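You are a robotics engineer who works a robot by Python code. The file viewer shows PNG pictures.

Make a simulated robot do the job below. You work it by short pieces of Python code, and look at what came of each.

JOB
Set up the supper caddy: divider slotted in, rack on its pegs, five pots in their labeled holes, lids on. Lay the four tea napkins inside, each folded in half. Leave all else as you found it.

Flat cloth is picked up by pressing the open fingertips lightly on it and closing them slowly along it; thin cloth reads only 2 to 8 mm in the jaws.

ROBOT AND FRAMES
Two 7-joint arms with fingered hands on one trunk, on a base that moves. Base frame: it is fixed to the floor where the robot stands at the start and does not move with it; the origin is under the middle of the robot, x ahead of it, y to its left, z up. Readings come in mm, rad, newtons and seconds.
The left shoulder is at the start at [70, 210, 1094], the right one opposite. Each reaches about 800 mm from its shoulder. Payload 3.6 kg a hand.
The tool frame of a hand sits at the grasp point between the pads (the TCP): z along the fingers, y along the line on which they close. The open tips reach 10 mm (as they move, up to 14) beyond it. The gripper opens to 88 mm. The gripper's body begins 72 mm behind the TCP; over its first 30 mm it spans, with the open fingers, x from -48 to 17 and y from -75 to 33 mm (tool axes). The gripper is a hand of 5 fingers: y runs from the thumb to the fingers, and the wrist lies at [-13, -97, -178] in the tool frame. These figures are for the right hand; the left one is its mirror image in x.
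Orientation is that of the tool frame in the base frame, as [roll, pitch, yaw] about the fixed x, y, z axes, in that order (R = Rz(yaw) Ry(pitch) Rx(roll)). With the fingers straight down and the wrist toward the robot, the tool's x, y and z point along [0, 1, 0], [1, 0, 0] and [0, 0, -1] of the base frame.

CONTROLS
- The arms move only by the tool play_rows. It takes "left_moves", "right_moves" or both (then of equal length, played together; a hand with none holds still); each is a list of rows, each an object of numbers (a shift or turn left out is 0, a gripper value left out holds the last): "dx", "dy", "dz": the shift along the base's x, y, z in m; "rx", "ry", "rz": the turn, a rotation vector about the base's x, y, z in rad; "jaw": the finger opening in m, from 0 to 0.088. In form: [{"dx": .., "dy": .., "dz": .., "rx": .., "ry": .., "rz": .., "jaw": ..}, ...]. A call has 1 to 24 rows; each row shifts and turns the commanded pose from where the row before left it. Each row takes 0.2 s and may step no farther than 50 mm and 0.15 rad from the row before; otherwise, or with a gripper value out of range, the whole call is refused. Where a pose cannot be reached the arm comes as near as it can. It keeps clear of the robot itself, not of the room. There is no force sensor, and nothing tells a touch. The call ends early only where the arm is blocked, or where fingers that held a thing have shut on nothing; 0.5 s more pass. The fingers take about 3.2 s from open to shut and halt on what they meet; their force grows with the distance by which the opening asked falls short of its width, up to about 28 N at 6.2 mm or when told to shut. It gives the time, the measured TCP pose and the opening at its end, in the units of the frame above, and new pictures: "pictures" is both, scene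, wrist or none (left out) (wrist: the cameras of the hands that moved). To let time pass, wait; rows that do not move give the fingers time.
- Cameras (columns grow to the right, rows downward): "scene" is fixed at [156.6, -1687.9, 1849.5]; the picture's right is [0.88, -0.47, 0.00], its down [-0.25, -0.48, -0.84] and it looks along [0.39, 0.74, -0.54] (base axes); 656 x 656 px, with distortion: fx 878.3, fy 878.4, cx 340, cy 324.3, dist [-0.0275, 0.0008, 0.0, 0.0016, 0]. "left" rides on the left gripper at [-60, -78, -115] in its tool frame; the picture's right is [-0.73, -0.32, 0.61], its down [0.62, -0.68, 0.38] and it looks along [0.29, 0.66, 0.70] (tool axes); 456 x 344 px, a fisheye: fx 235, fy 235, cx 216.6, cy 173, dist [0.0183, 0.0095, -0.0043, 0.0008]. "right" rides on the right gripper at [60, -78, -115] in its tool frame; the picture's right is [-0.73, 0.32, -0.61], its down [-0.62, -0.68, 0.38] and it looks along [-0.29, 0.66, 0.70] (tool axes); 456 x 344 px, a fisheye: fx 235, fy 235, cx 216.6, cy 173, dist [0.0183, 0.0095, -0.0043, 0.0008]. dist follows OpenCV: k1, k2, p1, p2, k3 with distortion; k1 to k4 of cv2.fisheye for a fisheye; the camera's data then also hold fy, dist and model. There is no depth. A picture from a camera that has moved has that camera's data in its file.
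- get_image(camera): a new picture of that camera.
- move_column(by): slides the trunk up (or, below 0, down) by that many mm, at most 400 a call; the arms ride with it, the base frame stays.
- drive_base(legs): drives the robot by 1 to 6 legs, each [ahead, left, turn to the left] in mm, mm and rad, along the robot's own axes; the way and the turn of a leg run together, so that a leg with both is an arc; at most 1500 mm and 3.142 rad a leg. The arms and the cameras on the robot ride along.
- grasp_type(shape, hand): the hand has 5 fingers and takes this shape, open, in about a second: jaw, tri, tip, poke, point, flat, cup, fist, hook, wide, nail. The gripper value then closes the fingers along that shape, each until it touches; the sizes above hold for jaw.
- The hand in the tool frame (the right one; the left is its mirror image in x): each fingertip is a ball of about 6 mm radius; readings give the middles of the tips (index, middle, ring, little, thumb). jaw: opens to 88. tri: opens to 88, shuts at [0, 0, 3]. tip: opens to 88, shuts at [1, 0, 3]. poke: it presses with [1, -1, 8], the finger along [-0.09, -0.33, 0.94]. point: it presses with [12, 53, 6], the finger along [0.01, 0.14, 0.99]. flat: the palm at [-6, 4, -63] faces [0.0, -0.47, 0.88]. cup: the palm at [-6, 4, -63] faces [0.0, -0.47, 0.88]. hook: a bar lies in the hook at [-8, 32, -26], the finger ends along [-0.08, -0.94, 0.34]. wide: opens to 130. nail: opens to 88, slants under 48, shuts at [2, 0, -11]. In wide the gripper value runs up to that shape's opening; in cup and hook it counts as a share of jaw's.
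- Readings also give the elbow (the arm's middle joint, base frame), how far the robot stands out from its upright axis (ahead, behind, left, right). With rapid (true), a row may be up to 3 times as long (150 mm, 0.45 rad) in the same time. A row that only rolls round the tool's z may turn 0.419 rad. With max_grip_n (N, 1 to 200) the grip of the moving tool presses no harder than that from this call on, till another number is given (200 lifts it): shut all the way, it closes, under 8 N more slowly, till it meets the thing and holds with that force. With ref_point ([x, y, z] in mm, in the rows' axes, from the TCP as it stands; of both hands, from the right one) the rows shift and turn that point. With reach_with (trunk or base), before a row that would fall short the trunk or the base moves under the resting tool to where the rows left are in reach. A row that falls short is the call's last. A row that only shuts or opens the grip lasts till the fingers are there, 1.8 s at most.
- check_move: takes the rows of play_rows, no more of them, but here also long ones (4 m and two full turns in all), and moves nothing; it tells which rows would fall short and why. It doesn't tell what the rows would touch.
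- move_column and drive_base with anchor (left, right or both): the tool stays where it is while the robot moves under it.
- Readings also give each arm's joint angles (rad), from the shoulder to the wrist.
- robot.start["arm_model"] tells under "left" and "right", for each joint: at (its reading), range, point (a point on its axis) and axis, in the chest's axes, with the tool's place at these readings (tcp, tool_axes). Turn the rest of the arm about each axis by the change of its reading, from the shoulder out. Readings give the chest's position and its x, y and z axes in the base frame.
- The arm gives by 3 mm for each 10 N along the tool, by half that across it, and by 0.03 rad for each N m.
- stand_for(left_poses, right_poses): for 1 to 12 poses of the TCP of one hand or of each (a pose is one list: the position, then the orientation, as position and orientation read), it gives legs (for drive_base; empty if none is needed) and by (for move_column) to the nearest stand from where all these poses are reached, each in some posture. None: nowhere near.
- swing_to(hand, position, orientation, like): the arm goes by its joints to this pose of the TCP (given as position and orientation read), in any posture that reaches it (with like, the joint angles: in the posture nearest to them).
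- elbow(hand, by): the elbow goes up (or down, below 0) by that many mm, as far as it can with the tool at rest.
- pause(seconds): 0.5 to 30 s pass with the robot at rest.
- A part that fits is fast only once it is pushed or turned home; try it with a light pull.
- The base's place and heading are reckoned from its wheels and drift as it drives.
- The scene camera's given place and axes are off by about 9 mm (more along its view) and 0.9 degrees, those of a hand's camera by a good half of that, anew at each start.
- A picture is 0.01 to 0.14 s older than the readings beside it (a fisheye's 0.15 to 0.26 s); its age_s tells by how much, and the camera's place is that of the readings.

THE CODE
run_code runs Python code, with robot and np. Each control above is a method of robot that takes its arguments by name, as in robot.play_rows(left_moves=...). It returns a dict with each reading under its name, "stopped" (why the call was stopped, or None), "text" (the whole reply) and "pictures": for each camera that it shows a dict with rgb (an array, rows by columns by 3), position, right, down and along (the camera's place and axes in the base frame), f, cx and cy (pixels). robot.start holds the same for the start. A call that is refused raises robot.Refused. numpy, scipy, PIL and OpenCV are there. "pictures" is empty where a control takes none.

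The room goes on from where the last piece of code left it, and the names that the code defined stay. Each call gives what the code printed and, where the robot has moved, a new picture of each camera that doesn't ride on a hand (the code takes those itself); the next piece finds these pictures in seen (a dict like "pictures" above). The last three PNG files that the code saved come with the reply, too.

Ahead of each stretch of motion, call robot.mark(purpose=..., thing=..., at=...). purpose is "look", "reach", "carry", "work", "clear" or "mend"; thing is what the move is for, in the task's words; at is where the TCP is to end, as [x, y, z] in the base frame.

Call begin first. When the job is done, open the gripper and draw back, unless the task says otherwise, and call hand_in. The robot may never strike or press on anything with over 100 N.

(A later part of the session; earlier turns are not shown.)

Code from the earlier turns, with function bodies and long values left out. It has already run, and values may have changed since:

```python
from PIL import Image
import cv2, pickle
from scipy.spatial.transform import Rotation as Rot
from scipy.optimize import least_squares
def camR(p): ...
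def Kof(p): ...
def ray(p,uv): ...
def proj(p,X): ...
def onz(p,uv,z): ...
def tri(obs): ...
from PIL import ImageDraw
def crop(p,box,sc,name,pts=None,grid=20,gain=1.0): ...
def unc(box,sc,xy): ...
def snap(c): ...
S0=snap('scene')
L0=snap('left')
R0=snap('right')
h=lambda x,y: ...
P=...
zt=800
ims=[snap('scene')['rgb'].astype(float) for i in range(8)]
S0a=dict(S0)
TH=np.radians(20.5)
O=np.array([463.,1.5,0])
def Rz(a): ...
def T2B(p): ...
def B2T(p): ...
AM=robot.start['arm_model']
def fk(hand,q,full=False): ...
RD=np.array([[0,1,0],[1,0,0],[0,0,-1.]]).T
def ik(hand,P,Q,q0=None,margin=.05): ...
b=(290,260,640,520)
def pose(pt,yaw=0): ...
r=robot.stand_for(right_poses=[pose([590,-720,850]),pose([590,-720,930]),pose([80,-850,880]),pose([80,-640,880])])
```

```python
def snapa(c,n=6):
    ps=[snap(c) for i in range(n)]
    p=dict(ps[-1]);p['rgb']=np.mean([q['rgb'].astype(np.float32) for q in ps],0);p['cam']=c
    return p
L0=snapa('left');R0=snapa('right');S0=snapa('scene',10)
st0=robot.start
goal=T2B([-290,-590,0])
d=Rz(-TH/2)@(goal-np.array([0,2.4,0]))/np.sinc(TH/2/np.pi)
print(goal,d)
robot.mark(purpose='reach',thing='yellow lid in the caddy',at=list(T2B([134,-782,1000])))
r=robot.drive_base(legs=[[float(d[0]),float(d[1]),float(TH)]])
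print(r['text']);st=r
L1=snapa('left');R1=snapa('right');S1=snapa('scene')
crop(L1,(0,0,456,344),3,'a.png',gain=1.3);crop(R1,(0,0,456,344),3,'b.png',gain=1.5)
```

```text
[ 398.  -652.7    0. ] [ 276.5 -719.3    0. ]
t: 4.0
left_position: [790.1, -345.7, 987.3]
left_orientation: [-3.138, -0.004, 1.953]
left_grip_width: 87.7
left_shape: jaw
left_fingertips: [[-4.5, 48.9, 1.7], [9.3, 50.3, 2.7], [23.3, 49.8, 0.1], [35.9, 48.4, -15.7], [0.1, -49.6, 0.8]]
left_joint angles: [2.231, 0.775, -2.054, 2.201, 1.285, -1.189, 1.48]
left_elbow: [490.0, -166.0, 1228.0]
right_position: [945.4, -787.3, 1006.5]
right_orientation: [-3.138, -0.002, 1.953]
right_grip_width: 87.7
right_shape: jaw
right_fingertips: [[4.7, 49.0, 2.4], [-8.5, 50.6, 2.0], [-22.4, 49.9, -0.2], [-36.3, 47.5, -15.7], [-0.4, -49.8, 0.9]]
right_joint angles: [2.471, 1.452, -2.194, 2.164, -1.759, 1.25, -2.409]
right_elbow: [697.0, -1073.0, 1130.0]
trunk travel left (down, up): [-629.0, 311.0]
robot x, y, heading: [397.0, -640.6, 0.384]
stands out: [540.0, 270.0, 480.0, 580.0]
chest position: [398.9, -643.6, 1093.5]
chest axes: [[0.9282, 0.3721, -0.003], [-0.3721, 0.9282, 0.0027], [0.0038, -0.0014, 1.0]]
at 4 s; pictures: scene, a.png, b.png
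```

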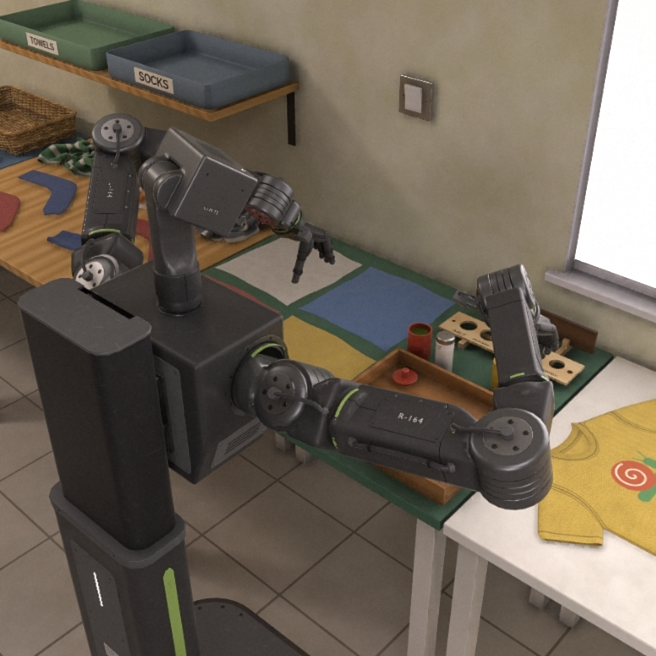

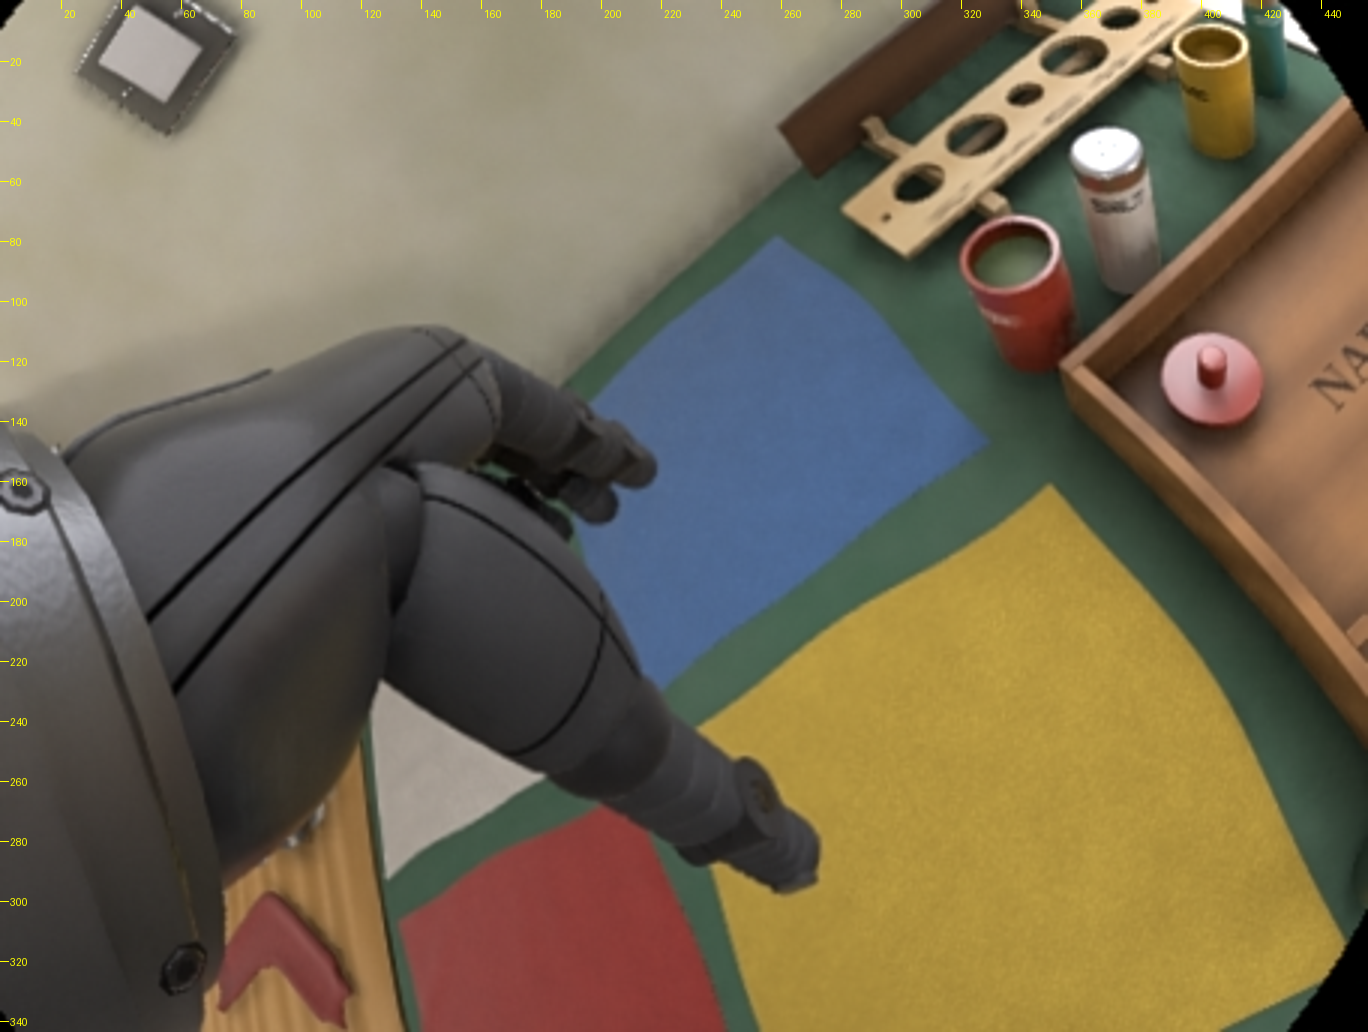

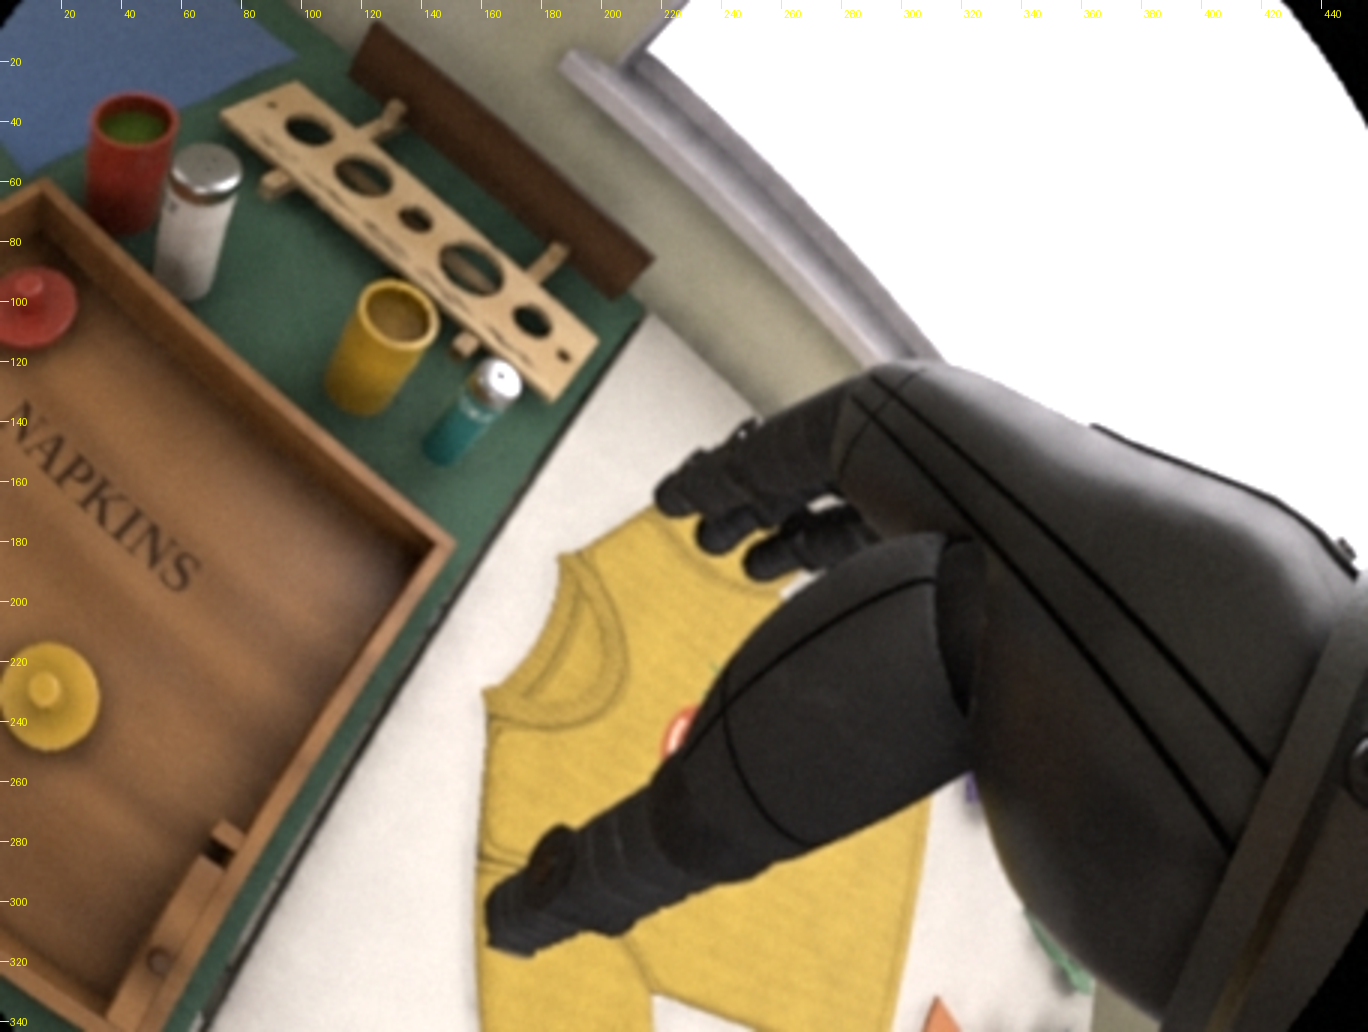

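```python
V={}
def addview(n,p,stand): V[n]=dict(p=p,cam=p['cam'],stand=stand)
addview('S0',S0,None);addview('L0',L0,0);addview('R0',R0,0);addview('L1',L1,1);addview('R1',R1,1)
OB=[]
def ob(view,box,sc,d,w=1):
    for k,xy in d.items(): OB.append((view,k,unc(box,sc,xy),w))
ob('L1',(0,0),3,dict(rk_fl=(841,209),rk_nl=(907,254),phL=(886,217),h1=(919,183),h2=(976,134),h3=(1025,94),h4=(1074,55),h5=(1120,18),dv_tl=(778,127),dv_bl=(819,177),c_fl=(1062,362),knobR=(1211,358),bl_fr=(777,236),bl_nr=(989,440),yel_fr=(1050,484),wh_nl=(386,881),red_fl=(399,920),salt=(1106,150),potR=(1010,254),potY=(1211,45)))
ob('R1',(0,0),3,dict(rk_fl=(297,82),rk_nl=(220,114),rk_fr=(599,340),rk_nr=(553,401),phL=(272,105),phR=(563,355),h1=(309,129),h2=(363,176),h3=(415,218),h4=(471,269),h5=(532,321),dv_tl=(374,21),dv_bl=(348,75),dv_tr=(655,259),dv_br=(614,299),c_fl=(46,179),c_fr=(455,542),knobR=(30,285),knobY=(44,688),salt=(207,167),potR=(134,118),potY=(398,313),teal=(499,380),bl_fr=(298,57),bl_nr=(26,173),slotR=(219,851),pegR=(160,961)))
ob('S0',(430,275),7,dict(rk_fl=(203,256),rk_nl=(60,358),rk_fr=(1085,637),rk_nr=(953,768),phL=(166,321),phR=(979,679),h1=(270,353),h2=(424,420),h3=(566,482),h4=(720,550),h5=(888,625),dv_tl=(340,66),dv_tr=(1172,402),dv_bl=(320,210),dv_br=(1136,555),potY=(522,603),salt=(110,425),teal=(730,662),bl_fr=(183,197),c_fr=(697,948)))
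ob('S0',(400,420),10,dict(knobY=(277,133),slotR=(692,377),pegR=(524,480)))
ob('S0',(290,260),4,dict(knobR=(461,439),potR=(521,276),c_fl=(435,351),bl_nr=(384,364),bl_nl=(36,193),bl_fl=(326,27),wh_fr=(290,18),yel_fl=(10,222)))
ob('S0',(0,0),2,dict(red_nl=(241,636),red_nr=(389,721),red_fr=(559,623),red_fl=(411,550),yel_nl=(406,728),yel_nr=(573,837),wh_nl=(430,536),wh_fl=(581,464),wh_nr=(574,610)))
ob('L0',(0,0),2,dict(red_nl=(812,343),red_nr=(894,100),red_fr=(660,61),red_fl=(553,232),yel_nl=(890,86),yel_fl=(667,44),wh_fl=(399,181),wh_nr=(637,64),wh_fr=(497,58),wh_nl=(519,226),bl_nl=(643,47),bl_fl=(502,48)))
ob('R0',(0,0),2,dict(red_nr=(233,334),red_fr=(301,146),red_fl=(106,53),yel_nl=(255,335),yel_fl=(326,152),yel_nr=(484,426),yel_fr=(489,251),wh_nr=(302,127),wh_fr=(348,45),wh_nl=(119,36),bl_nl=(326,135),bl_fl=(360,52),bl_fr=(480,126),bl_nr=(482,224)))
CAL={'scene':np.zeros(6),'left':np.zeros(6),'right':np.zeros(6)}
STD={0:np.zeros(3),1:np.zeros(3)}   # odometry correction per stand (dx,dy,dtheta about PIV); stand 1 is the reference
PIV=np.array([397.,-640,0])
def corr(p,cal,sd=None):
    q=dict(p);R=camR(p);u,_,vt=np.linalg.svd(R);R=u@vt
    pos=p['position']+cal[:3]@R;R=Rot.from_rotvec(cal[3:]).as_matrix()@R
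    if sd is not None:
        Z=Rz(sd[2]);pos=Z@(pos-PIV)+PIV+[sd[0],sd[1],0];R=R@Z.T
    q['position']=pos;q['right'],q['down'],q['along']=R;return q
def cv(n):
    v=V[n];return corr(v['p'],CAL[v['cam']],STD[v['stand']] if v['stand'] is not None else None)
names=sorted({o[1] for o in OB})
X0=np.array([tri([(cv(o[0]),o[2]) for o in OB if o[1]==k])[0] for k in names])
flat=[i for i,k in enumerate(names) if k[:3] in('red','yel','wh_','bl_')]
def unpack(x):
    for i,c in enumerate(CAL): CAL[c]=x[6*i:6*i+6]*[1,1,1,.001,.001,.001]
    STD[0]=x[18:21]*[1,1,.001]
    return x[21],x[22:].reshape(-1,3)
def res(x):
    z0,X=unpack(x);r=[]
    for n in V:
        o=[q for q in OB if q[0]==n]
        if o: r.append((proj(cv(n),X[[names.index(q[1]) for q in o]])-np.array([q[2] for q in o])).ravel()/.5)
    r+= [x[0:3]/7,x[3:6]/10,x[6:9]/3,x[9:12]/6,x[12:15]/3,x[15:18]/6,x[18:21]/20,(X[flat,2]-z0)/.7]
    return np.concatenate(r)
sol=least_squares(res,np.r_[np.zeros(21),800,X0.ravel()],loss='soft_l1')
z0,X=unpack(sol.x);print(sol.x[:22],np.sqrt(np.mean(sol.fun**2)))
J=sol.jac;print(np.sqrt(np.diag(np.linalg.inv(J.T@J)))[:22])
PT=dict(zip(names,X))
for k in names: print(k,B2T(PT[k]),[ (o[0],(proj(cv(o[0]),PT[k])[0]-o[2]).round(1).tolist()) for o in OB if o[1]==k])
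```

```text
[ -4.1  -2.8   6.7  17.1   4.1   4.2  -2.3   6.1  -1.4   1.4   2.4   1.3   7.2   1.8   7.6   4.9  -0.8  -1.4  -4.5  12.7   7.6 782. ] 0.6526107892663539
[ 6.7  4.8 10.7  2.3  3.6  2.7  3.3  6.4  3.3  3.   3.5  3.1  5.9  2.9  4.   3.5  2.9  3.2  4.5  5.   3.2  4.7]
bl_fl [ 541.5 -295.4  782. ] [('S0', [0.0, 0.2]), ('L0', [0.2, 0.2]), ('R0', [0.2, -0.7])]
bl_fr [ 545.9 -541.8  782. ] [('L1', [-0.0, -0.1]), ('R1', [0.2, -0.1]), ('S0', [-0.2, -0.2]), ('R0', [-0.1, 1.2])]
bl_nl [ 290.5 -295.9  782.4] [('S0', [0.1, 0.5]), ('L0', [-0.3, -0.1]), ('R0', [-0.4, 0.2])]
bl_nr [ 296.  -543.2  782.4] [('L1', [-0.8, 1.1]), ('R1', [0.7, 0.5]), ('S0', [0.1, -0.2]), ('R0', [0.5, 0.9])]
c_fl [ 279.3 -589.7  822.1] [('L1', [0.2, 0.5]), ('R1', [0.0, -0.1]), ('S0', [0.5, -0.4])]
c_fr [ 286.  -890.8  819.8] [('R1', [0.1, -0.0]), ('S0', [-0.1, 0.0])]
dv_bl [ 545.4 -594.2  799. ] [('L1', [-0.1, -0.1]), ('R1', [-0.0, 0.0]), ('S0', [-0.0, 0.1])]
dv_br [ 555.9 -876.2  796.5] [('R1', [-0.4, 0.4]), ('S0', [0.1, -0.5])]
dv_tl [ 551.  -592.   849.4] [('L1', [0.1, 0.2]), ('R1', [0.4, 0.0]), ('S0', [-0.3, -0.1])]
dv_tr [ 559.  -876.5  848.1] [('R1', [0.0, -0.0]), ('S0', [-0.0, 0.0])]
h1 [ 464.3 -631.3  801.7] [('L1', [-0.1, -0.1]), ('R1', [0.1, 0.1]), ('S0', [-0.1, 0.1])]
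h2 [ 466.2 -686.2  801.1] [('L1', [0.2, 0.2]), ('R1', [0.4, -0.3]), ('S0', [-0.1, 0.1])]
h3 [ 467.5 -735.3  801.2] [('L1', [0.0, 0.1]), ('R1', [0.3, 0.1]), ('S0', [-0.2, -0.0])]
h4 [ 468.  -788.   800.9] [('L1', [0.1, 0.1]), ('R1', [0.4, -0.4]), ('S0', [-0.1, 0.2])]
h5 [ 469.8 -843.1  800.4] [('L1', [0.2, 0.2]), ('R1', [0.2, -0.3]), ('S0', [-0.0, 0.1])]
knobR [ 233.9 -642.3  817.8] [('L1', [0.1, 0.3]), ('R1', [0.1, -0.1]), ('S0', [0.3, -0.1])]
knobY [ 111.8 -789.3  818.1] [('R1', [0.0, 0.0]), ('S0', [-0.0, -0.0])]
pegR [  56.1 -882.9  832.1] [('R1', [-0.2, 0.0]), ('S0', [0.2, 0.0])]
phL [ 458.  -597.6  802. ] [('L1', [0.1, 0.1]), ('R1', [-0.1, 0.0]), ('S0', [0.1, -0.1])]
phR [ 466.3 -874.7  798.9] [('R1', [0.1, -0.1]), ('S0', [-0.1, 0.1])]
potR [ 325.5 -605.2  850.8] [('L1', [-0.2, -0.2]), ('R1', [-0.1, 0.3]), ('S0', [-0.2, -0.0])]
potY [ 347.7 -792.6  850. ] [('L1', [-0.1, -0.1]), ('R1', [-0.1, 0.1]), ('S0', [-0.0, 0.0])]
red_fl [249.1 -25.8 781.6] [('L1', [-0.1, 0.6]), ('S0', [0.2, -0.2]), ('L0', [-0.5, -1.1]), ('R0', [-0.3, 0.3])]
red_fr [ 253.6 -272.2  782.1] [('S0', [0.4, 0.2]), ('L0', [0.6, -0.1]), ('R0', [-0.5, -1.1])]
red_nl [ -1.6 -25.8 781.7] [('S0', [-1.3, -0.1]), ('L0', [-0.1, -0.3])]
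red_nr [   3.4 -275.4  782.1] [('S0', [-0.2, 1.1]), ('L0', [-0.2, -0.4]), ('R0', [-0.2, -0.1])]
rk_fl [ 496.8 -583.8  800.4] [('L1', [-0.0, -0.0]), ('R1', [-0.1, -0.1]), ('S0', [0.1, 0.1])]
rk_fr [ 504.1 -887.3  799.3] [('R1', [0.0, -0.0]), ('S0', [-0.0, 0.0])]
rk_nl [ 418.8 -586.3  802.3] [('L1', [0.1, 0.2]), ('R1', [0.0, -0.3]), ('S0', [0.1, 0.1])]
rk_nr [ 427.9 -889.   797. ] [('R1', [-0.1, 0.1]), ('S0', [0.1, -0.1])]
salt [ 320.  -672.2  868.4] [('L1', [0.2, 0.3]), ('R1', [0.1, -0.1]), ('S0', [0.2, -0.2])]
slotR [ 104.9 -881.7  821.2] [('R1', [0.4, -0.0]), ('S0', [-0.8, -0.0])]
teal [ 351.2 -855.   859.1] [('R1', [0.1, -0.0]), ('S0', [-0.1, 0.1])]
wh_fl [538.3 -23.8 782. ] [('S0', [0.0, 0.0]), ('L0', [0.0, 0.0])]
wh_fr [ 535.2 -272.5  782.1] [('S0', [0.1, 0.2]), ('L0', [0.0, -0.1]), ('R0', [-0.3, -0.1])]
wh_nl [286.5 -17.9 782. ] [('L1', [-0.0, -0.2]), ('S0', [0.4, -0.3]), ('L0', [0.7, 0.0]), ('R0', [-0.8, -0.1])]
wh_nr [ 283.2 -265.2  782. ] [('S0', [0.1, 0.3]), ('L0', [-0.1, -0.5]), ('R0', [-0.5, -0.1])]
yel_fl [ 261.2 -304.   782.2] [('S0', [0.0, 0.0]), ('L0', [-0.3, -0.0]), ('R0', [-0.1, 0.4])]
yel_fr [ 255.7 -553.7  782. ] [('L1', [0.1, 0.0]), ('R0', [0.0, -0.2])]
yel_nl [  10.  -293.6  781.7] [('S0', [-0.4, -0.1]), ('L0', [-0.2, -0.3]), ('R0', [0.1, 0.1])]
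yel_nr [   2.9 -542.9  782. ] [('S0', [0.2, -0.2]), ('R0', [-0.2, 0.3])]
at 4 s; pictures: none, as the robot has not moved
```

```python
TH=np.radians(22.0)
O=np.array([455.,-12,0])
def Rof(o): return Rot.from_euler('xyz',o).as_matrix()
CAMT={'right':dict(pos=np.array([60,-78,-115.])),'left':dict(pos=np.array([-60,-78,-115.]))}
# nominal camera in tool frame from readings
for hd,p in [('right',R1),('left',L1)]:
    R=Rof(st[hd+'_orientation']);P=np.array(st[hd+'_position'])
    print(hd,(p['position']-P)@R,np.round(camR(p)@R,4).tolist())
    CAMT[hd]['R']=camR(p)@R
def circ3(c,r,n=40,ax=(0,0,1)):
    ax=np.array(ax,float);ax/=np.linalg.norm(ax);a=np.cross(ax,[1,0,0.] if abs(ax[0])<.9 else [0,1.,0]);a/=np.linalg.norm(a);b=np.cross(ax,a)
    t=np.linspace(0,2*np.pi,n,endpoint=False)[:,None]
    return np.array(c)+r*(np.cos(t)*a+np.sin(t)*b)
def tipsW(st,hd):
    return np.array(st[hd+'_position'])+np.array(st[hd+'_fingertips'])@Rof(st[hd+'_orientation']).T
def tippts(p,st,hd,r=6):
    return np.vstack([proj(p,circ3(t,r,24,t-p['position'])) for t in tipsW(st,hd)])
crop(R1,(140,130,300,335),5,'a.png',pts=tippts(cv('R1'),st,'right'),gain=2.5)
crop(L1,(150,120,300,320),5,'b.png',pts=tippts(cv('L1'),st,'left'),gain=2)
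for k in ['knobY','knobR','c_fl','c_fr','slotR','pegR','dv_tl','dv_tr','phL','phR']: print(k,B2T(PT[k]))
print(B2T(st['right_position']),B2T(st['left_position']),B2T(st['chest position']))
```

```text
right [  59.   -78.8 -115.2] [[-0.7255, 0.3216, -0.6084], [-0.6235, -0.6815, 0.3832], [-0.2914, 0.6573, 0.6951]]
left [ -59.6  -76.7 -115.2] [[-0.7273, -0.3226, 0.6057], [0.623, -0.6806, 0.3855], [0.2878, 0.6578, 0.696]]
knobY [ 103.6 -782.4  818.1]
knobR [ 229.4 -638.6  817.8]
c_fl [ 276.2 -587.3  822.1]
c_fr [ 275.  -888.4  819.8]
slotR [  94.3 -874.6  821.2]
pegR [  45.4 -874.6  832.1]
dv_tl [ 547.8 -596.7  849.4]
dv_tr [ 548.3 -881.3  848.1]
phL [ 454.6 -599.9  802. ]
phR [ 455.7 -877.   798.9]
[ 164.3 -902.6 1006.5] [ 185.7 -434.9  987.3] [-288.6 -564.6 1093.5]
at 4 s; pictures: a.png, b.png
```

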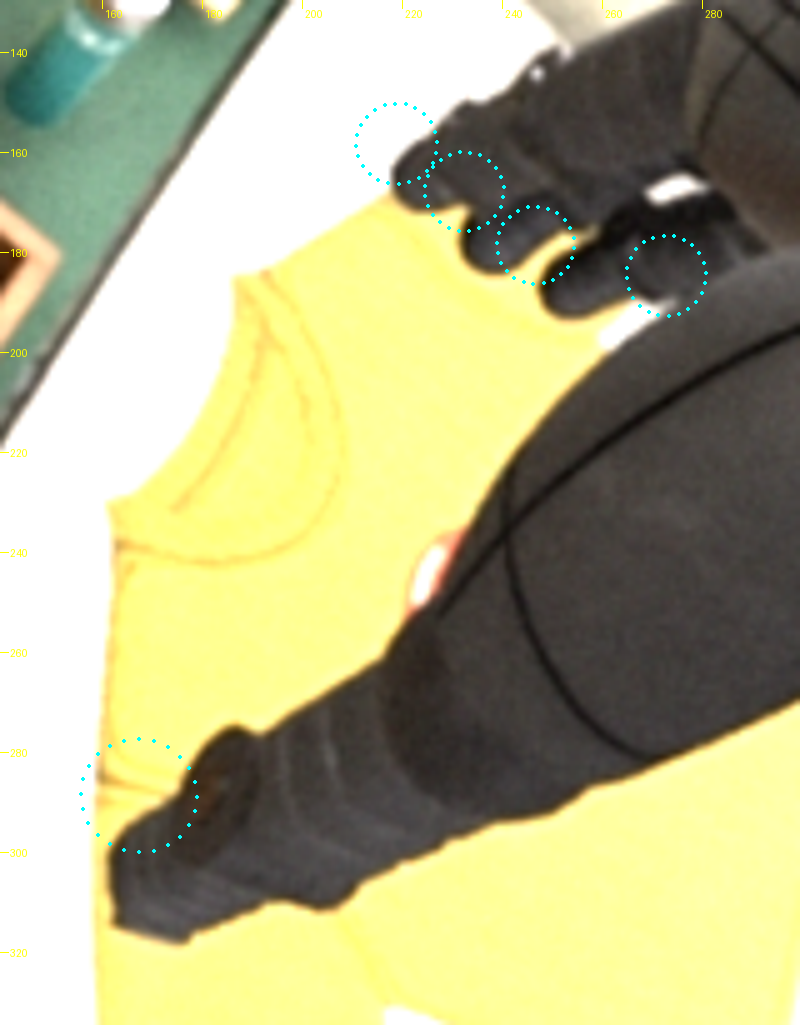

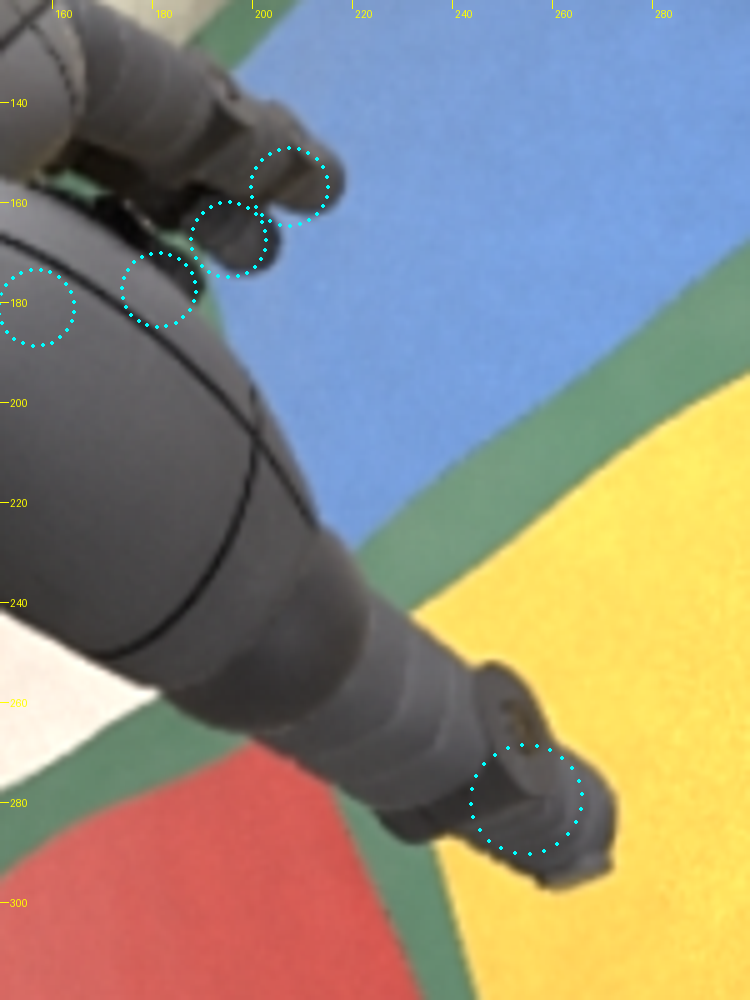

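```python
from scipy.spatial.transform import Slerp
ST=robot.get_image(camera='right');print([k for k in ST])
def state():
    return robot.get_image(camera='right')
def cur(hd,s=None):
    s=s or LAST
    return np.array(s[hd+'_position']),Rof(s[hd+'_orientation'])
LAST=ST if 'right_position' in ST else st
def Rdown(yaw=0,tilt=0,roll=0):
    # yaw about vertical (rel. table), tilt>0: fingers lean away from the wrist, roll about the hand's forward axis
    return Rz(TH+np.radians(yaw))@Rot.from_rotvec([0,-np.radians(tilt),0]).as_matrix()@Rot.from_rotvec([np.radians(roll),0,0]).as_matrix()@RD
def mkrows(P0,R0,wps,step=35,rstep=.11,n=None,ease=True):
    # wps: list of (P base, R or None); smooth path through them
    Ps=[P0]+[np.array(w[0],float) for w in wps];Rs=[R0]
    for w in wps: Rs.append(Rs[-1] if w[1] is None else w[1])
    seg=[max(np.linalg.norm(Ps[i+1]-Ps[i])/step,np.linalg.norm(Rot.from_matrix(Rs[i+1]@Rs[i].T).as_rotvec())/rstep,1e-3) for i in range(len(wps))]
    S=np.r_[0,np.cumsum(seg)]
    if n is None: n=max(1,int(np.ceil(S[-1]+(1 if ease and S[-1]>1 else 0))))
    w=np.ones(n)
    if ease and n>2: w[0]=w[-1]=.5
    s=np.r_[0,np.cumsum(w)]/w.sum()*S[-1];s[-1]=S[-1]
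    P=np.array([np.interp(s,S,np.array(Ps)[:,k]) for k in range(3)]).T
    R=Slerp(S,Rot.from_matrix(np.array(Rs)))(s)
    rows=[]
    for i in range(n):
        d=(P[i+1]-P[i])/1000;rv=(R[i+1]*R[i].inv()).as_rotvec()
        rows.append(dict(dx=float(d[0]),dy=float(d[1]),dz=float(d[2]),rx=float(rv[0]),ry=float(rv[1]),rz=float(rv[2])))
    return rows
def show(r,hds=('right',)):
    for hd in hds:
        P,R=cur(hd,r);e=Rot.from_matrix(Rz(-TH)@R@RD.T).as_euler('xyz',degrees=True)
        print(hd,'T',B2T(P),'roll/pitch/yaw',np.round(e,2).tolist(),'w',r[hd+'_grip_width'],'stop',r['stopped'],'t',r['t'],'chest z',r['chest position'][2])
def play(right=None,left=None,**kw):
    global LAST
    n=max(len(right or []),len(left or []))
    for i in range(0,n,24):
        a={}
        if right: a['right_moves']=(right+[{'dx':0}]*(n-len(right)))[i:i+24]
        if left: a['left_moves']=(left+[{'dx':0}]*(n-len(left)))[i:i+24]
        r=robot.play_rows(**a,**kw);LAST=r
        if r['stopped']: print(r['text'][:600]);break
    show(r,[h_ for h_,x in(('right',right),('left',left)) if x]);return r
def rowsT(hd,wps,jaw=None,**kw):
    P0,R0=cur(hd);rows=mkrows(P0,R0,[(T2B(w[0]),w[1]) for w in wps],**kw)
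    if jaw is not None: rows[0]['jaw']=jaw/1000
    return rows
def mark(purpose,thing,pt): robot.mark(purpose=purpose,thing=thing,at=[float(x) for x in T2B(pt)])
rows=rowsT('right',[([110,-800,930],Rdown()),([104,-784,812],None)])
print(robot.check_move(right_moves=rows)['text'])
mark('reach','yellow lid',[104,-784,812])
LAST=robot.grasp_type(shape='tri',hand='right');print(LAST['right_fingertips'])
r=play(right=rowsT('right',[([110,-800,925],Rdown())],jaw=45))
print(r['right_fingertips'])
R2=snapa('right');st2=r;addview('R2',R2,1)
crop(R2,(0,0,456,344),3,'b.png',gain=1.5)
```

```text
['stopped', 'text', 'taken', 'pictures']
right hand would fall short: row 5 (row 5: joint 4 at its end (1 is at the shoulder); short by 7.0 mm and 0.0 rad; another posture of the arm reaches the last pose; with reach_with the robot looks for a place from which the rows are in reach)
right fingertips at the last pose, as now bent (base frame): [[887.0, -676.0, 812.0], [893.0, -688.0, 811.0], [898.0, -701.0, 814.0], [901.0, -714.0, 830.0], [797.0, -717.0, 812.0]]
[[8.1, 48.9, 2.4], [-6.8, 50.8, 3.1], [-21.7, -6.0, -42.5], [-31.3, -6.2, -47.9], [-0.4, -49.8, 0.9]]
right T [ 112.2 -800.2  925.2] roll/pitch/yaw [0.11, 0.09, -0.1] w 44.5 stop None t 6.8 chest z 1093.5
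[[7.1, 27.9, 2.8], [-6.9, 29.4, 2.9], [-20.7, -5.8, -45.8], [-31.9, -7.0, -51.8], [0.4, -28.8, 2.0]]
at 7 s; pictures: scene, b.png
```

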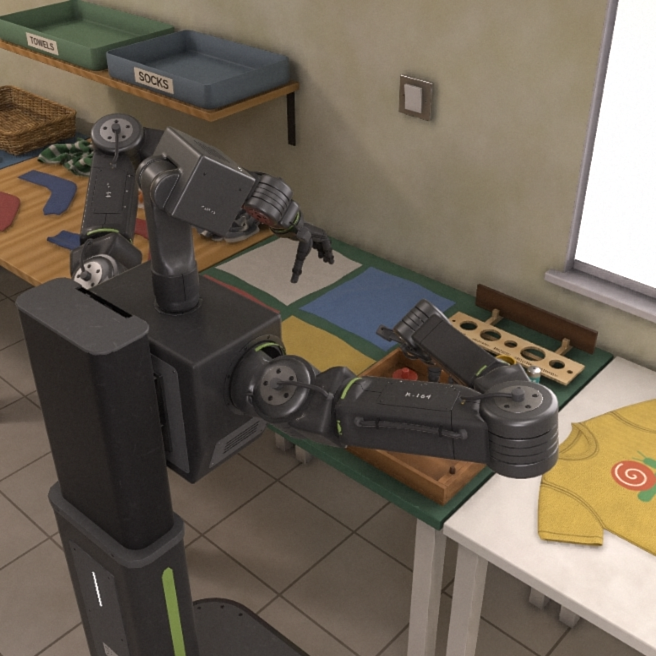

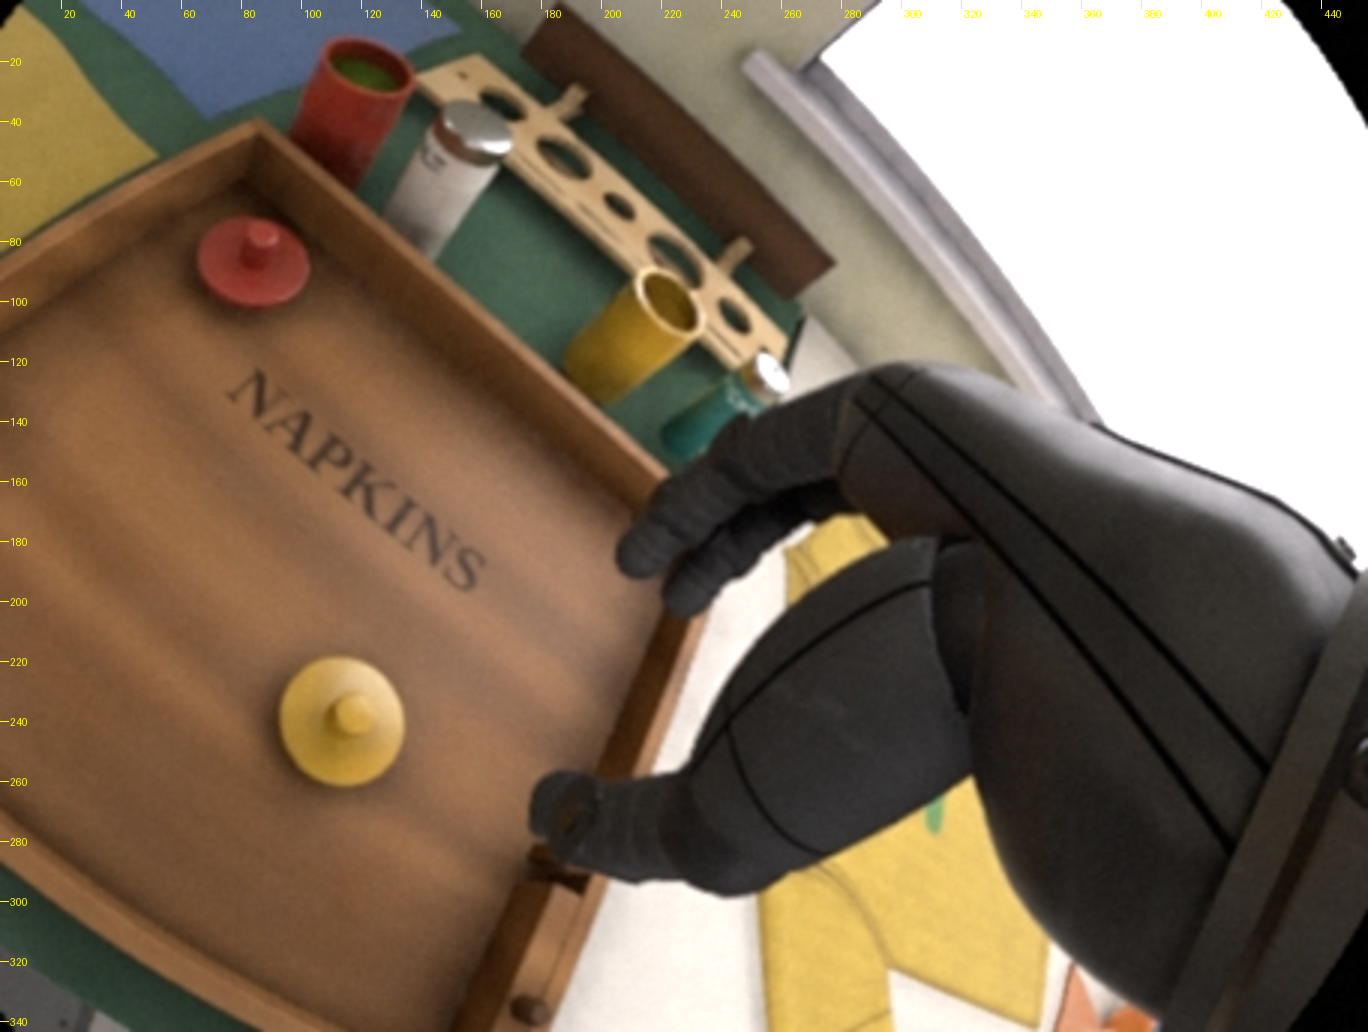

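```python
ob('R2',(0,0),3,dict(rk_fl=(478,54),phL=(462,76),h2=(565,158),h3=(619,207),h5=(735,316),dv_bl=(521,53),dv_tr=(836,263),dv_br=(793,299),c_fl=(259,117),knobR=(262,234),knobY=(355,711),salt=(480,125),potR=(367,65),potY=(670,301),teal=(770,373),bl_fr=(464,31),bl_nr=(211,118),yel_fr=(160,156),pegR=(532,1012)))
R=Rof(st2['right_orientation']);print((R2['position']-st2['right_position'])@R,np.round(camR(R2)@R,4).tolist())
def nomcam(hd):
    Rn=CAMT[hd]['R'];p=dict(R1 if hd=='right' else L1);p['position']=CAMT[hd]['pos'].copy();p['right'],p['down'],p['along']=Rn;return p
TIPOB=[('right',np.array(st2['right_fingertips'][0]),unc((0,0),3,(640,554)),1.2),('right',np.array(st2['right_fingertips'][1]),unc((0,0),3,(688,593)),1.2),('right',np.array(st2['right_fingertips'][4]),unc((0,0),3,(560,806)),2),
 ('right',np.array(st['right_fingertips'][0]),np.array([225,164.]),1.5),('right',np.array(st['right_fingertips'][1]),np.array([239.5,176.]),1.5),('right',np.array(st['right_fingertips'][2]),np.array([255,185.5]),1.5),('right',np.array(st['right_fingertips'][4]),np.array([172,305.]),3),
 ('left',np.array(st['left_fingertips'][0]),np.array([210.5,154.]),1.5),('left',np.array(st['left_fingertips'][1]),np.array([197,166.]),1.5),('left',np.array(st['left_fingertips'][4]),np.array([262,285.]),3)]
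for hd,t,uv,s_ in TIPOB: print(hd,t,uv,proj(nomcam(hd),t)[0])
def BA(verbose=True,skip=()):
    global PT,names,ZT,BAsol
    cnt={}
    for o in OB: cnt[o[1]]=cnt.get(o[1],0)+1
    names=sorted(k for k in cnt if cnt[k]>1 or k in PT)
    X0=np.array([PT[k] if k in PT else tri([(cv(o[0]),o[2]) for o in OB if o[1]==k])[0] for k in names])
    flat=[i for i,k in enumerate(names) if k[:3] in('red','yel','wh_','bl_')]
    sk=[k for k in STD if k!=1];ns=18+3*len(sk)
    byv={n:[q for q in OB if q[0]==n and q[1] in names] for n in V}
    byv={n:([names.index(q[1]) for q in o],np.array([q[2] for q in o]),np.array([q[3] for q in o])[:,None]) for n,o in byv.items() if o}
    sc=np.array([1,1,1,.001,.001,.001])
    def unpack(x):
        for i,c in enumerate(CAL): CAL[c]=x[6*i:6*i+6]*sc
        for i,k in enumerate(sk): STD[k]=x[18+3*i:21+3*i]*[1,1,.001]
        return x[ns],x[ns+1:].reshape(-1,3)
    NC={h_:nomcam(h_) for h_ in('left','right')}
    def res(x):
        z0,X=unpack(x);r=[]
        for n,(ix,uv,w) in byv.items(): r.append(((proj(cv(n),X[ix])-uv)*w).ravel()/.45)
        for hd,t,uv,s_ in TIPOB: r.append((proj(corr(NC[hd],CAL[hd]),t)[0]-uv)/s_)
        r+= [x[0:3]/7,x[3:6]/10,x[6:9]/3,x[9:12]/6,x[12:15]/3,x[15:18]/6,x[18:ns]/20,(X[flat,2]-z0)/.7,(X-X0).ravel()/300]
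        return np.concatenate(r)
    x0=np.r_[np.concatenate([CAL[c]/sc for c in CAL]),np.concatenate([STD[k]/[1,1,.001] for k in sk]),782,X0.ravel()]
    sol=least_squares(res,x0,loss='soft_l1');BAsol=sol
    ZT,X=unpack(sol.x);PT=dict(zip(names,X));J=sol.jac
    print(sol.x[:ns+1],np.sqrt(np.mean(sol.fun**2)));print(np.sqrt(np.diag(np.linalg.inv(J.T@J)))[:ns+1])
    if verbose:
        for k in names:
            if k[:3] in('red','yel','wh_','bl_'): continue
            print(k,B2T(PT[k]),' '.join('%s(%.1f,%.1f)'%(o[0],*(proj(cv(o[0]),PT[k])[0]-o[2])) for o in OB if o[1]==k))
        print([ (proj(corr(NC[hd],CAL[hd]),t)[0]-uv).round(1).tolist() for hd,t,uv,s_ in TIPOB])
BA()
crop(R2,(160,150,250,300),7,'a.png',pts=tippts(cv('R2'),st2,'right'),gain=2.5)
for yaw in [15,30,45]:
    print(yaw,robot.check_move(right_moves=rowsT('right',[([104,-784,860],Rdown(yaw)),([104,-784,810],None)]))['text'][:200])
```

```text
[  58.9  -78.7 -115.2] [[-0.7248, 0.3229, -0.6087], [-0.6243, -0.6817, 0.3817], [-0.2916, 0.6566, 0.6957]]
right [ 7.1 27.9  2.8] [212.8 184.2] [217.7 181.4]
right [-6.9 29.4  2.9] [228.8 197.2] [232.1 191.7]
right [  0.4 -28.8   2. ] [186.2 268.2] [195.8 256.3]
right [ 4.7 49.   2.4] [225. 164.] [229.  163.8]
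right [-8.5 50.6  2. ] [239.5 176. ] [241.6 172.9]
right [-22.4  49.9  -0.2] [255.  185.5] [255.1 183.2]
right [ -0.4 -49.8   0.9] [172. 305.] [184.1 289. ]
left [-4.5 48.9  1.7] [210.5 154. ] [202.8 164.2]
left [ 9.3 50.3  2.7] [197. 166.] [190.8 174.5]
left [  0.1 -49.6   0.8] [262. 285.] [248.5 289. ]
[ -6.7   2.6  -3.1  15.5   2.    1.6  -6.4   8.3  13.9  -0.1   2.5  -2.    4.2  -1.8  19.8   6.8   3.   -5.4 -12.   25.8   8.3 767.4] 0.8346902001646587
[4.6 4.  4.2 2.1 2.6 2.1 1.1 1.  1.8 2.5 2.9 2.2 0.5 0.7 2.  3.1 2.2 1.8 2.  2.6 2.9 1.8]
c_fl [ 288.4 -579.8  809. ] L1(0.0,0.5) R1(-0.5,-0.4) S0(0.2,-0.7) R2(1.0,1.2)
c_fr [ 286.1 -886.9  805.9] R1(-0.1,0.0) S0(0.1,-0.0)
dv_bl [ 559.2 -592.4  784.7] L1(-0.2,-0.0) R1(-0.2,-0.2) S0(-0.1,-0.0) R2(0.3,0.8)
dv_br [ 557.3 -880.5  785.7] R1(0.3,0.2) S0(-0.1,-1.1) R2(-0.7,0.4)
dv_tl [ 565.3 -590.7  835.6] L1(0.2,0.2) R1(0.3,-0.0) S0(-0.1,-0.1)
dv_tr [ 563.9 -880.5  834. ] R1(-0.0,-0.2) S0(0.0,0.2) R2(0.1,-0.0)
h1 [ 476.  -628.1  787.1] L1(-0.1,-0.1) R1(-0.0,0.0) S0(-0.0,0.1)
h2 [ 476.1 -683.8  786.5] L1(0.2,0.2) R1(0.2,-0.5) S0(-0.1,0.1) R2(0.1,0.1)
h3 [ 476.  -733.8  786.2] L1(0.0,0.2) R1(0.1,-0.0) S0(-0.1,0.1) R2(0.3,-0.1)
h4 [ 474.8 -787.5  786.1] L1(0.2,0.1) R1(0.2,-0.7) S0(-0.0,0.2)
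h5 [ 474.9 -843.5  785.6] L1(0.2,0.2) R1(0.1,-0.5) S0(0.1,0.1) R2(0.0,0.1)
knobR [ 241.  -631.9  803.8] L1(0.0,0.4) R1(-0.4,-0.3) S0(0.1,-0.3) R2(0.7,0.4)
knobY [ 112.3 -778.4  803.3] R1(-0.3,0.1) S0(0.0,0.3) R2(0.2,-0.2)
pegR [  52.1 -871.8  817.6] R1(-1.2,0.4) S0(-0.0,0.4) R2(0.4,-0.9)
phL [ 470.2 -593.3  787.7] L1(-0.0,0.2) R1(-0.3,-0.1) S0(0.0,-0.2) R2(0.4,0.3)
phR [ 469.  -875.9  784.9] R1(0.1,-0.1) S0(-0.1,0.1)
potR [ 335.  -597.   837.7] L1(-0.3,-0.2) R1(-0.7,0.1) S0(-0.4,-0.3) R2(0.6,0.6)
potY [ 352.5 -788.9  836. ] L1(-0.1,-0.2) R1(-0.3,-0.0) S0(0.2,0.1) R2(0.0,0.0)
rk_fl [ 510.  -580.4  786.3] L1(-0.1,-0.0) R1(-0.3,-0.3) S0(-0.0,-0.0) R2(0.2,0.7)
rk_fr [ 507.1 -889.8  785.1] R1(0.1,-0.1) S0(-0.0,0.1)
rk_nl [ 431.  -580.9  787.8] L1(0.1,0.1) R1(-0.0,-0.3) S0(0.2,0.1)
rk_nr [ 429.7 -889.3  782.9] R1(-0.1,0.1) S0(0.1,-0.1)
salt [ 328.1 -665.5  855.2] L1(0.0,0.1) R1(-0.2,-0.3) S0(0.3,-0.3) R2(-0.0,0.4)
slotR [ 102.9 -872.6  807. ] R1(0.2,-0.0) S0(-0.4,-0.0)
teal [ 354.4 -852.3  845. ] R1(-0.2,-0.3) S0(0.1,0.1) R2(0.1,0.2)
[[-0.9, -0.4], [-0.4, -2.0], [-0.6, 2.9], [0.1, -0.3], [-0.0, -2.3], [-0.3, -0.4], [-0.4, 4.3], [0.7, -2.2], [0.9, -2.5], [4.7, 1.7]]
15 right hand would fall short: row 1 (row 1: joint 4 at its end (1 is at the shoulder); short by 14.0 mm and 0.052 rad; another posture of the arm reaches the last pose; with reach_with the robot looks 
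30 every row is in reach
right fingertips at the last pose, as now bent (base frame): [[854.0, -675.0, 808.0], [866.0, -682.0, 808.0], [855.0, -719.0, 857.0], [862.0, -726.0, 863.0], [825.0, -724.0, 809.
45 every row is in reach
right fingertips at the last pose, as now bent (base frame): [[847.0, -672.0, 808.0], [860.0, -677.0, 808.0], [859.0, -715.0, 857.0], [868.0, -719.0, 863.0], [831.0, -728.0, 809.
at 7 s; pictures: scene, a.png
```

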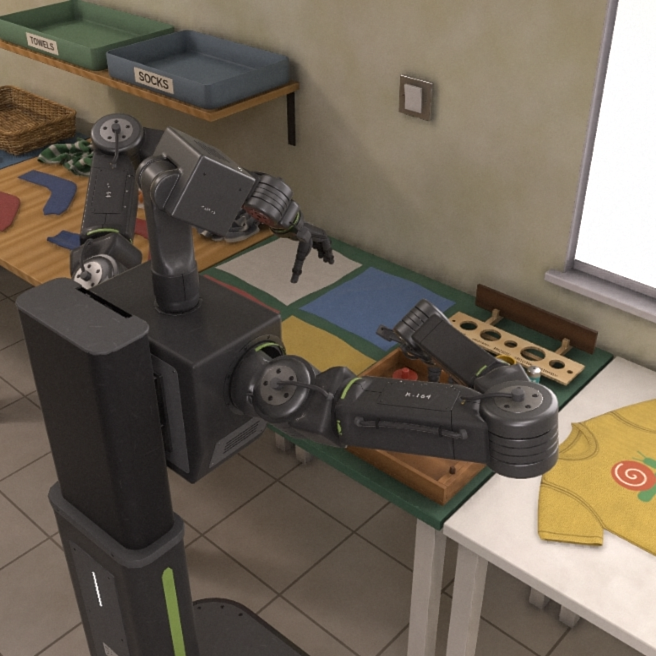

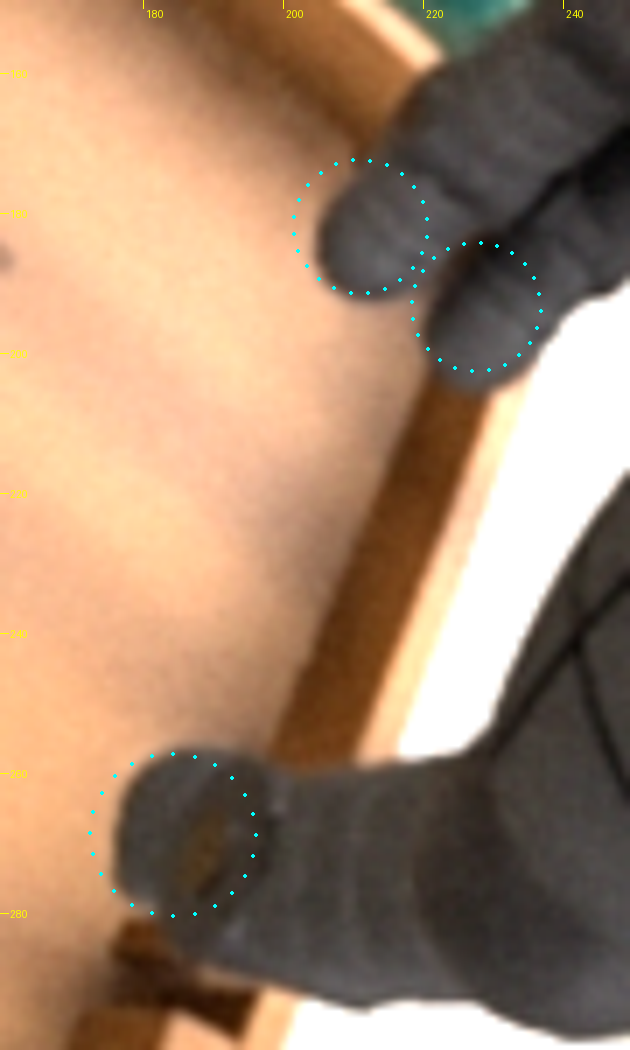

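```python
rows=rowsT('right',[([111,-779,862],Rdown(40))],jaw=36)
print(robot.check_move(right_moves=rows)['text'][:300])
r=play(right=rows)
print(r['right_fingertips'])
R3=snapa('right');st3=r;addview('R3',R3,1)
crop(R3,(0,0,456,344),3,'b.png',gain=1.5,pts=proj(cv('R3'),np.array([PT[k] for k in names if k[:3] not in('red','yel','wh_','bl_')])))
```

```text
every row is in reach
right fingertips at the last pose, as now bent (base frame): [[854.0, -666.0, 860.0], [867.0, -671.0, 860.0], [863.0, -709.0, 909.0], [871.0, -715.0, 915.0], [833.0, -719.0, 861.0]]
right T [ 107.5 -778.8  862.6] roll/pitch/yaw [0.0, -0.09, 40.18] w 36.2 stop None t 9.7 chest z 1094.8
[[7.8, 23.7, 3.6], [-7.0, 23.9, 2.9], [-20.7, -5.8, -45.8], [-31.9, -7.0, -51.8], [-0.1, -25.5, 2.0]]
at 10 s; pictures: scene, b.png
```

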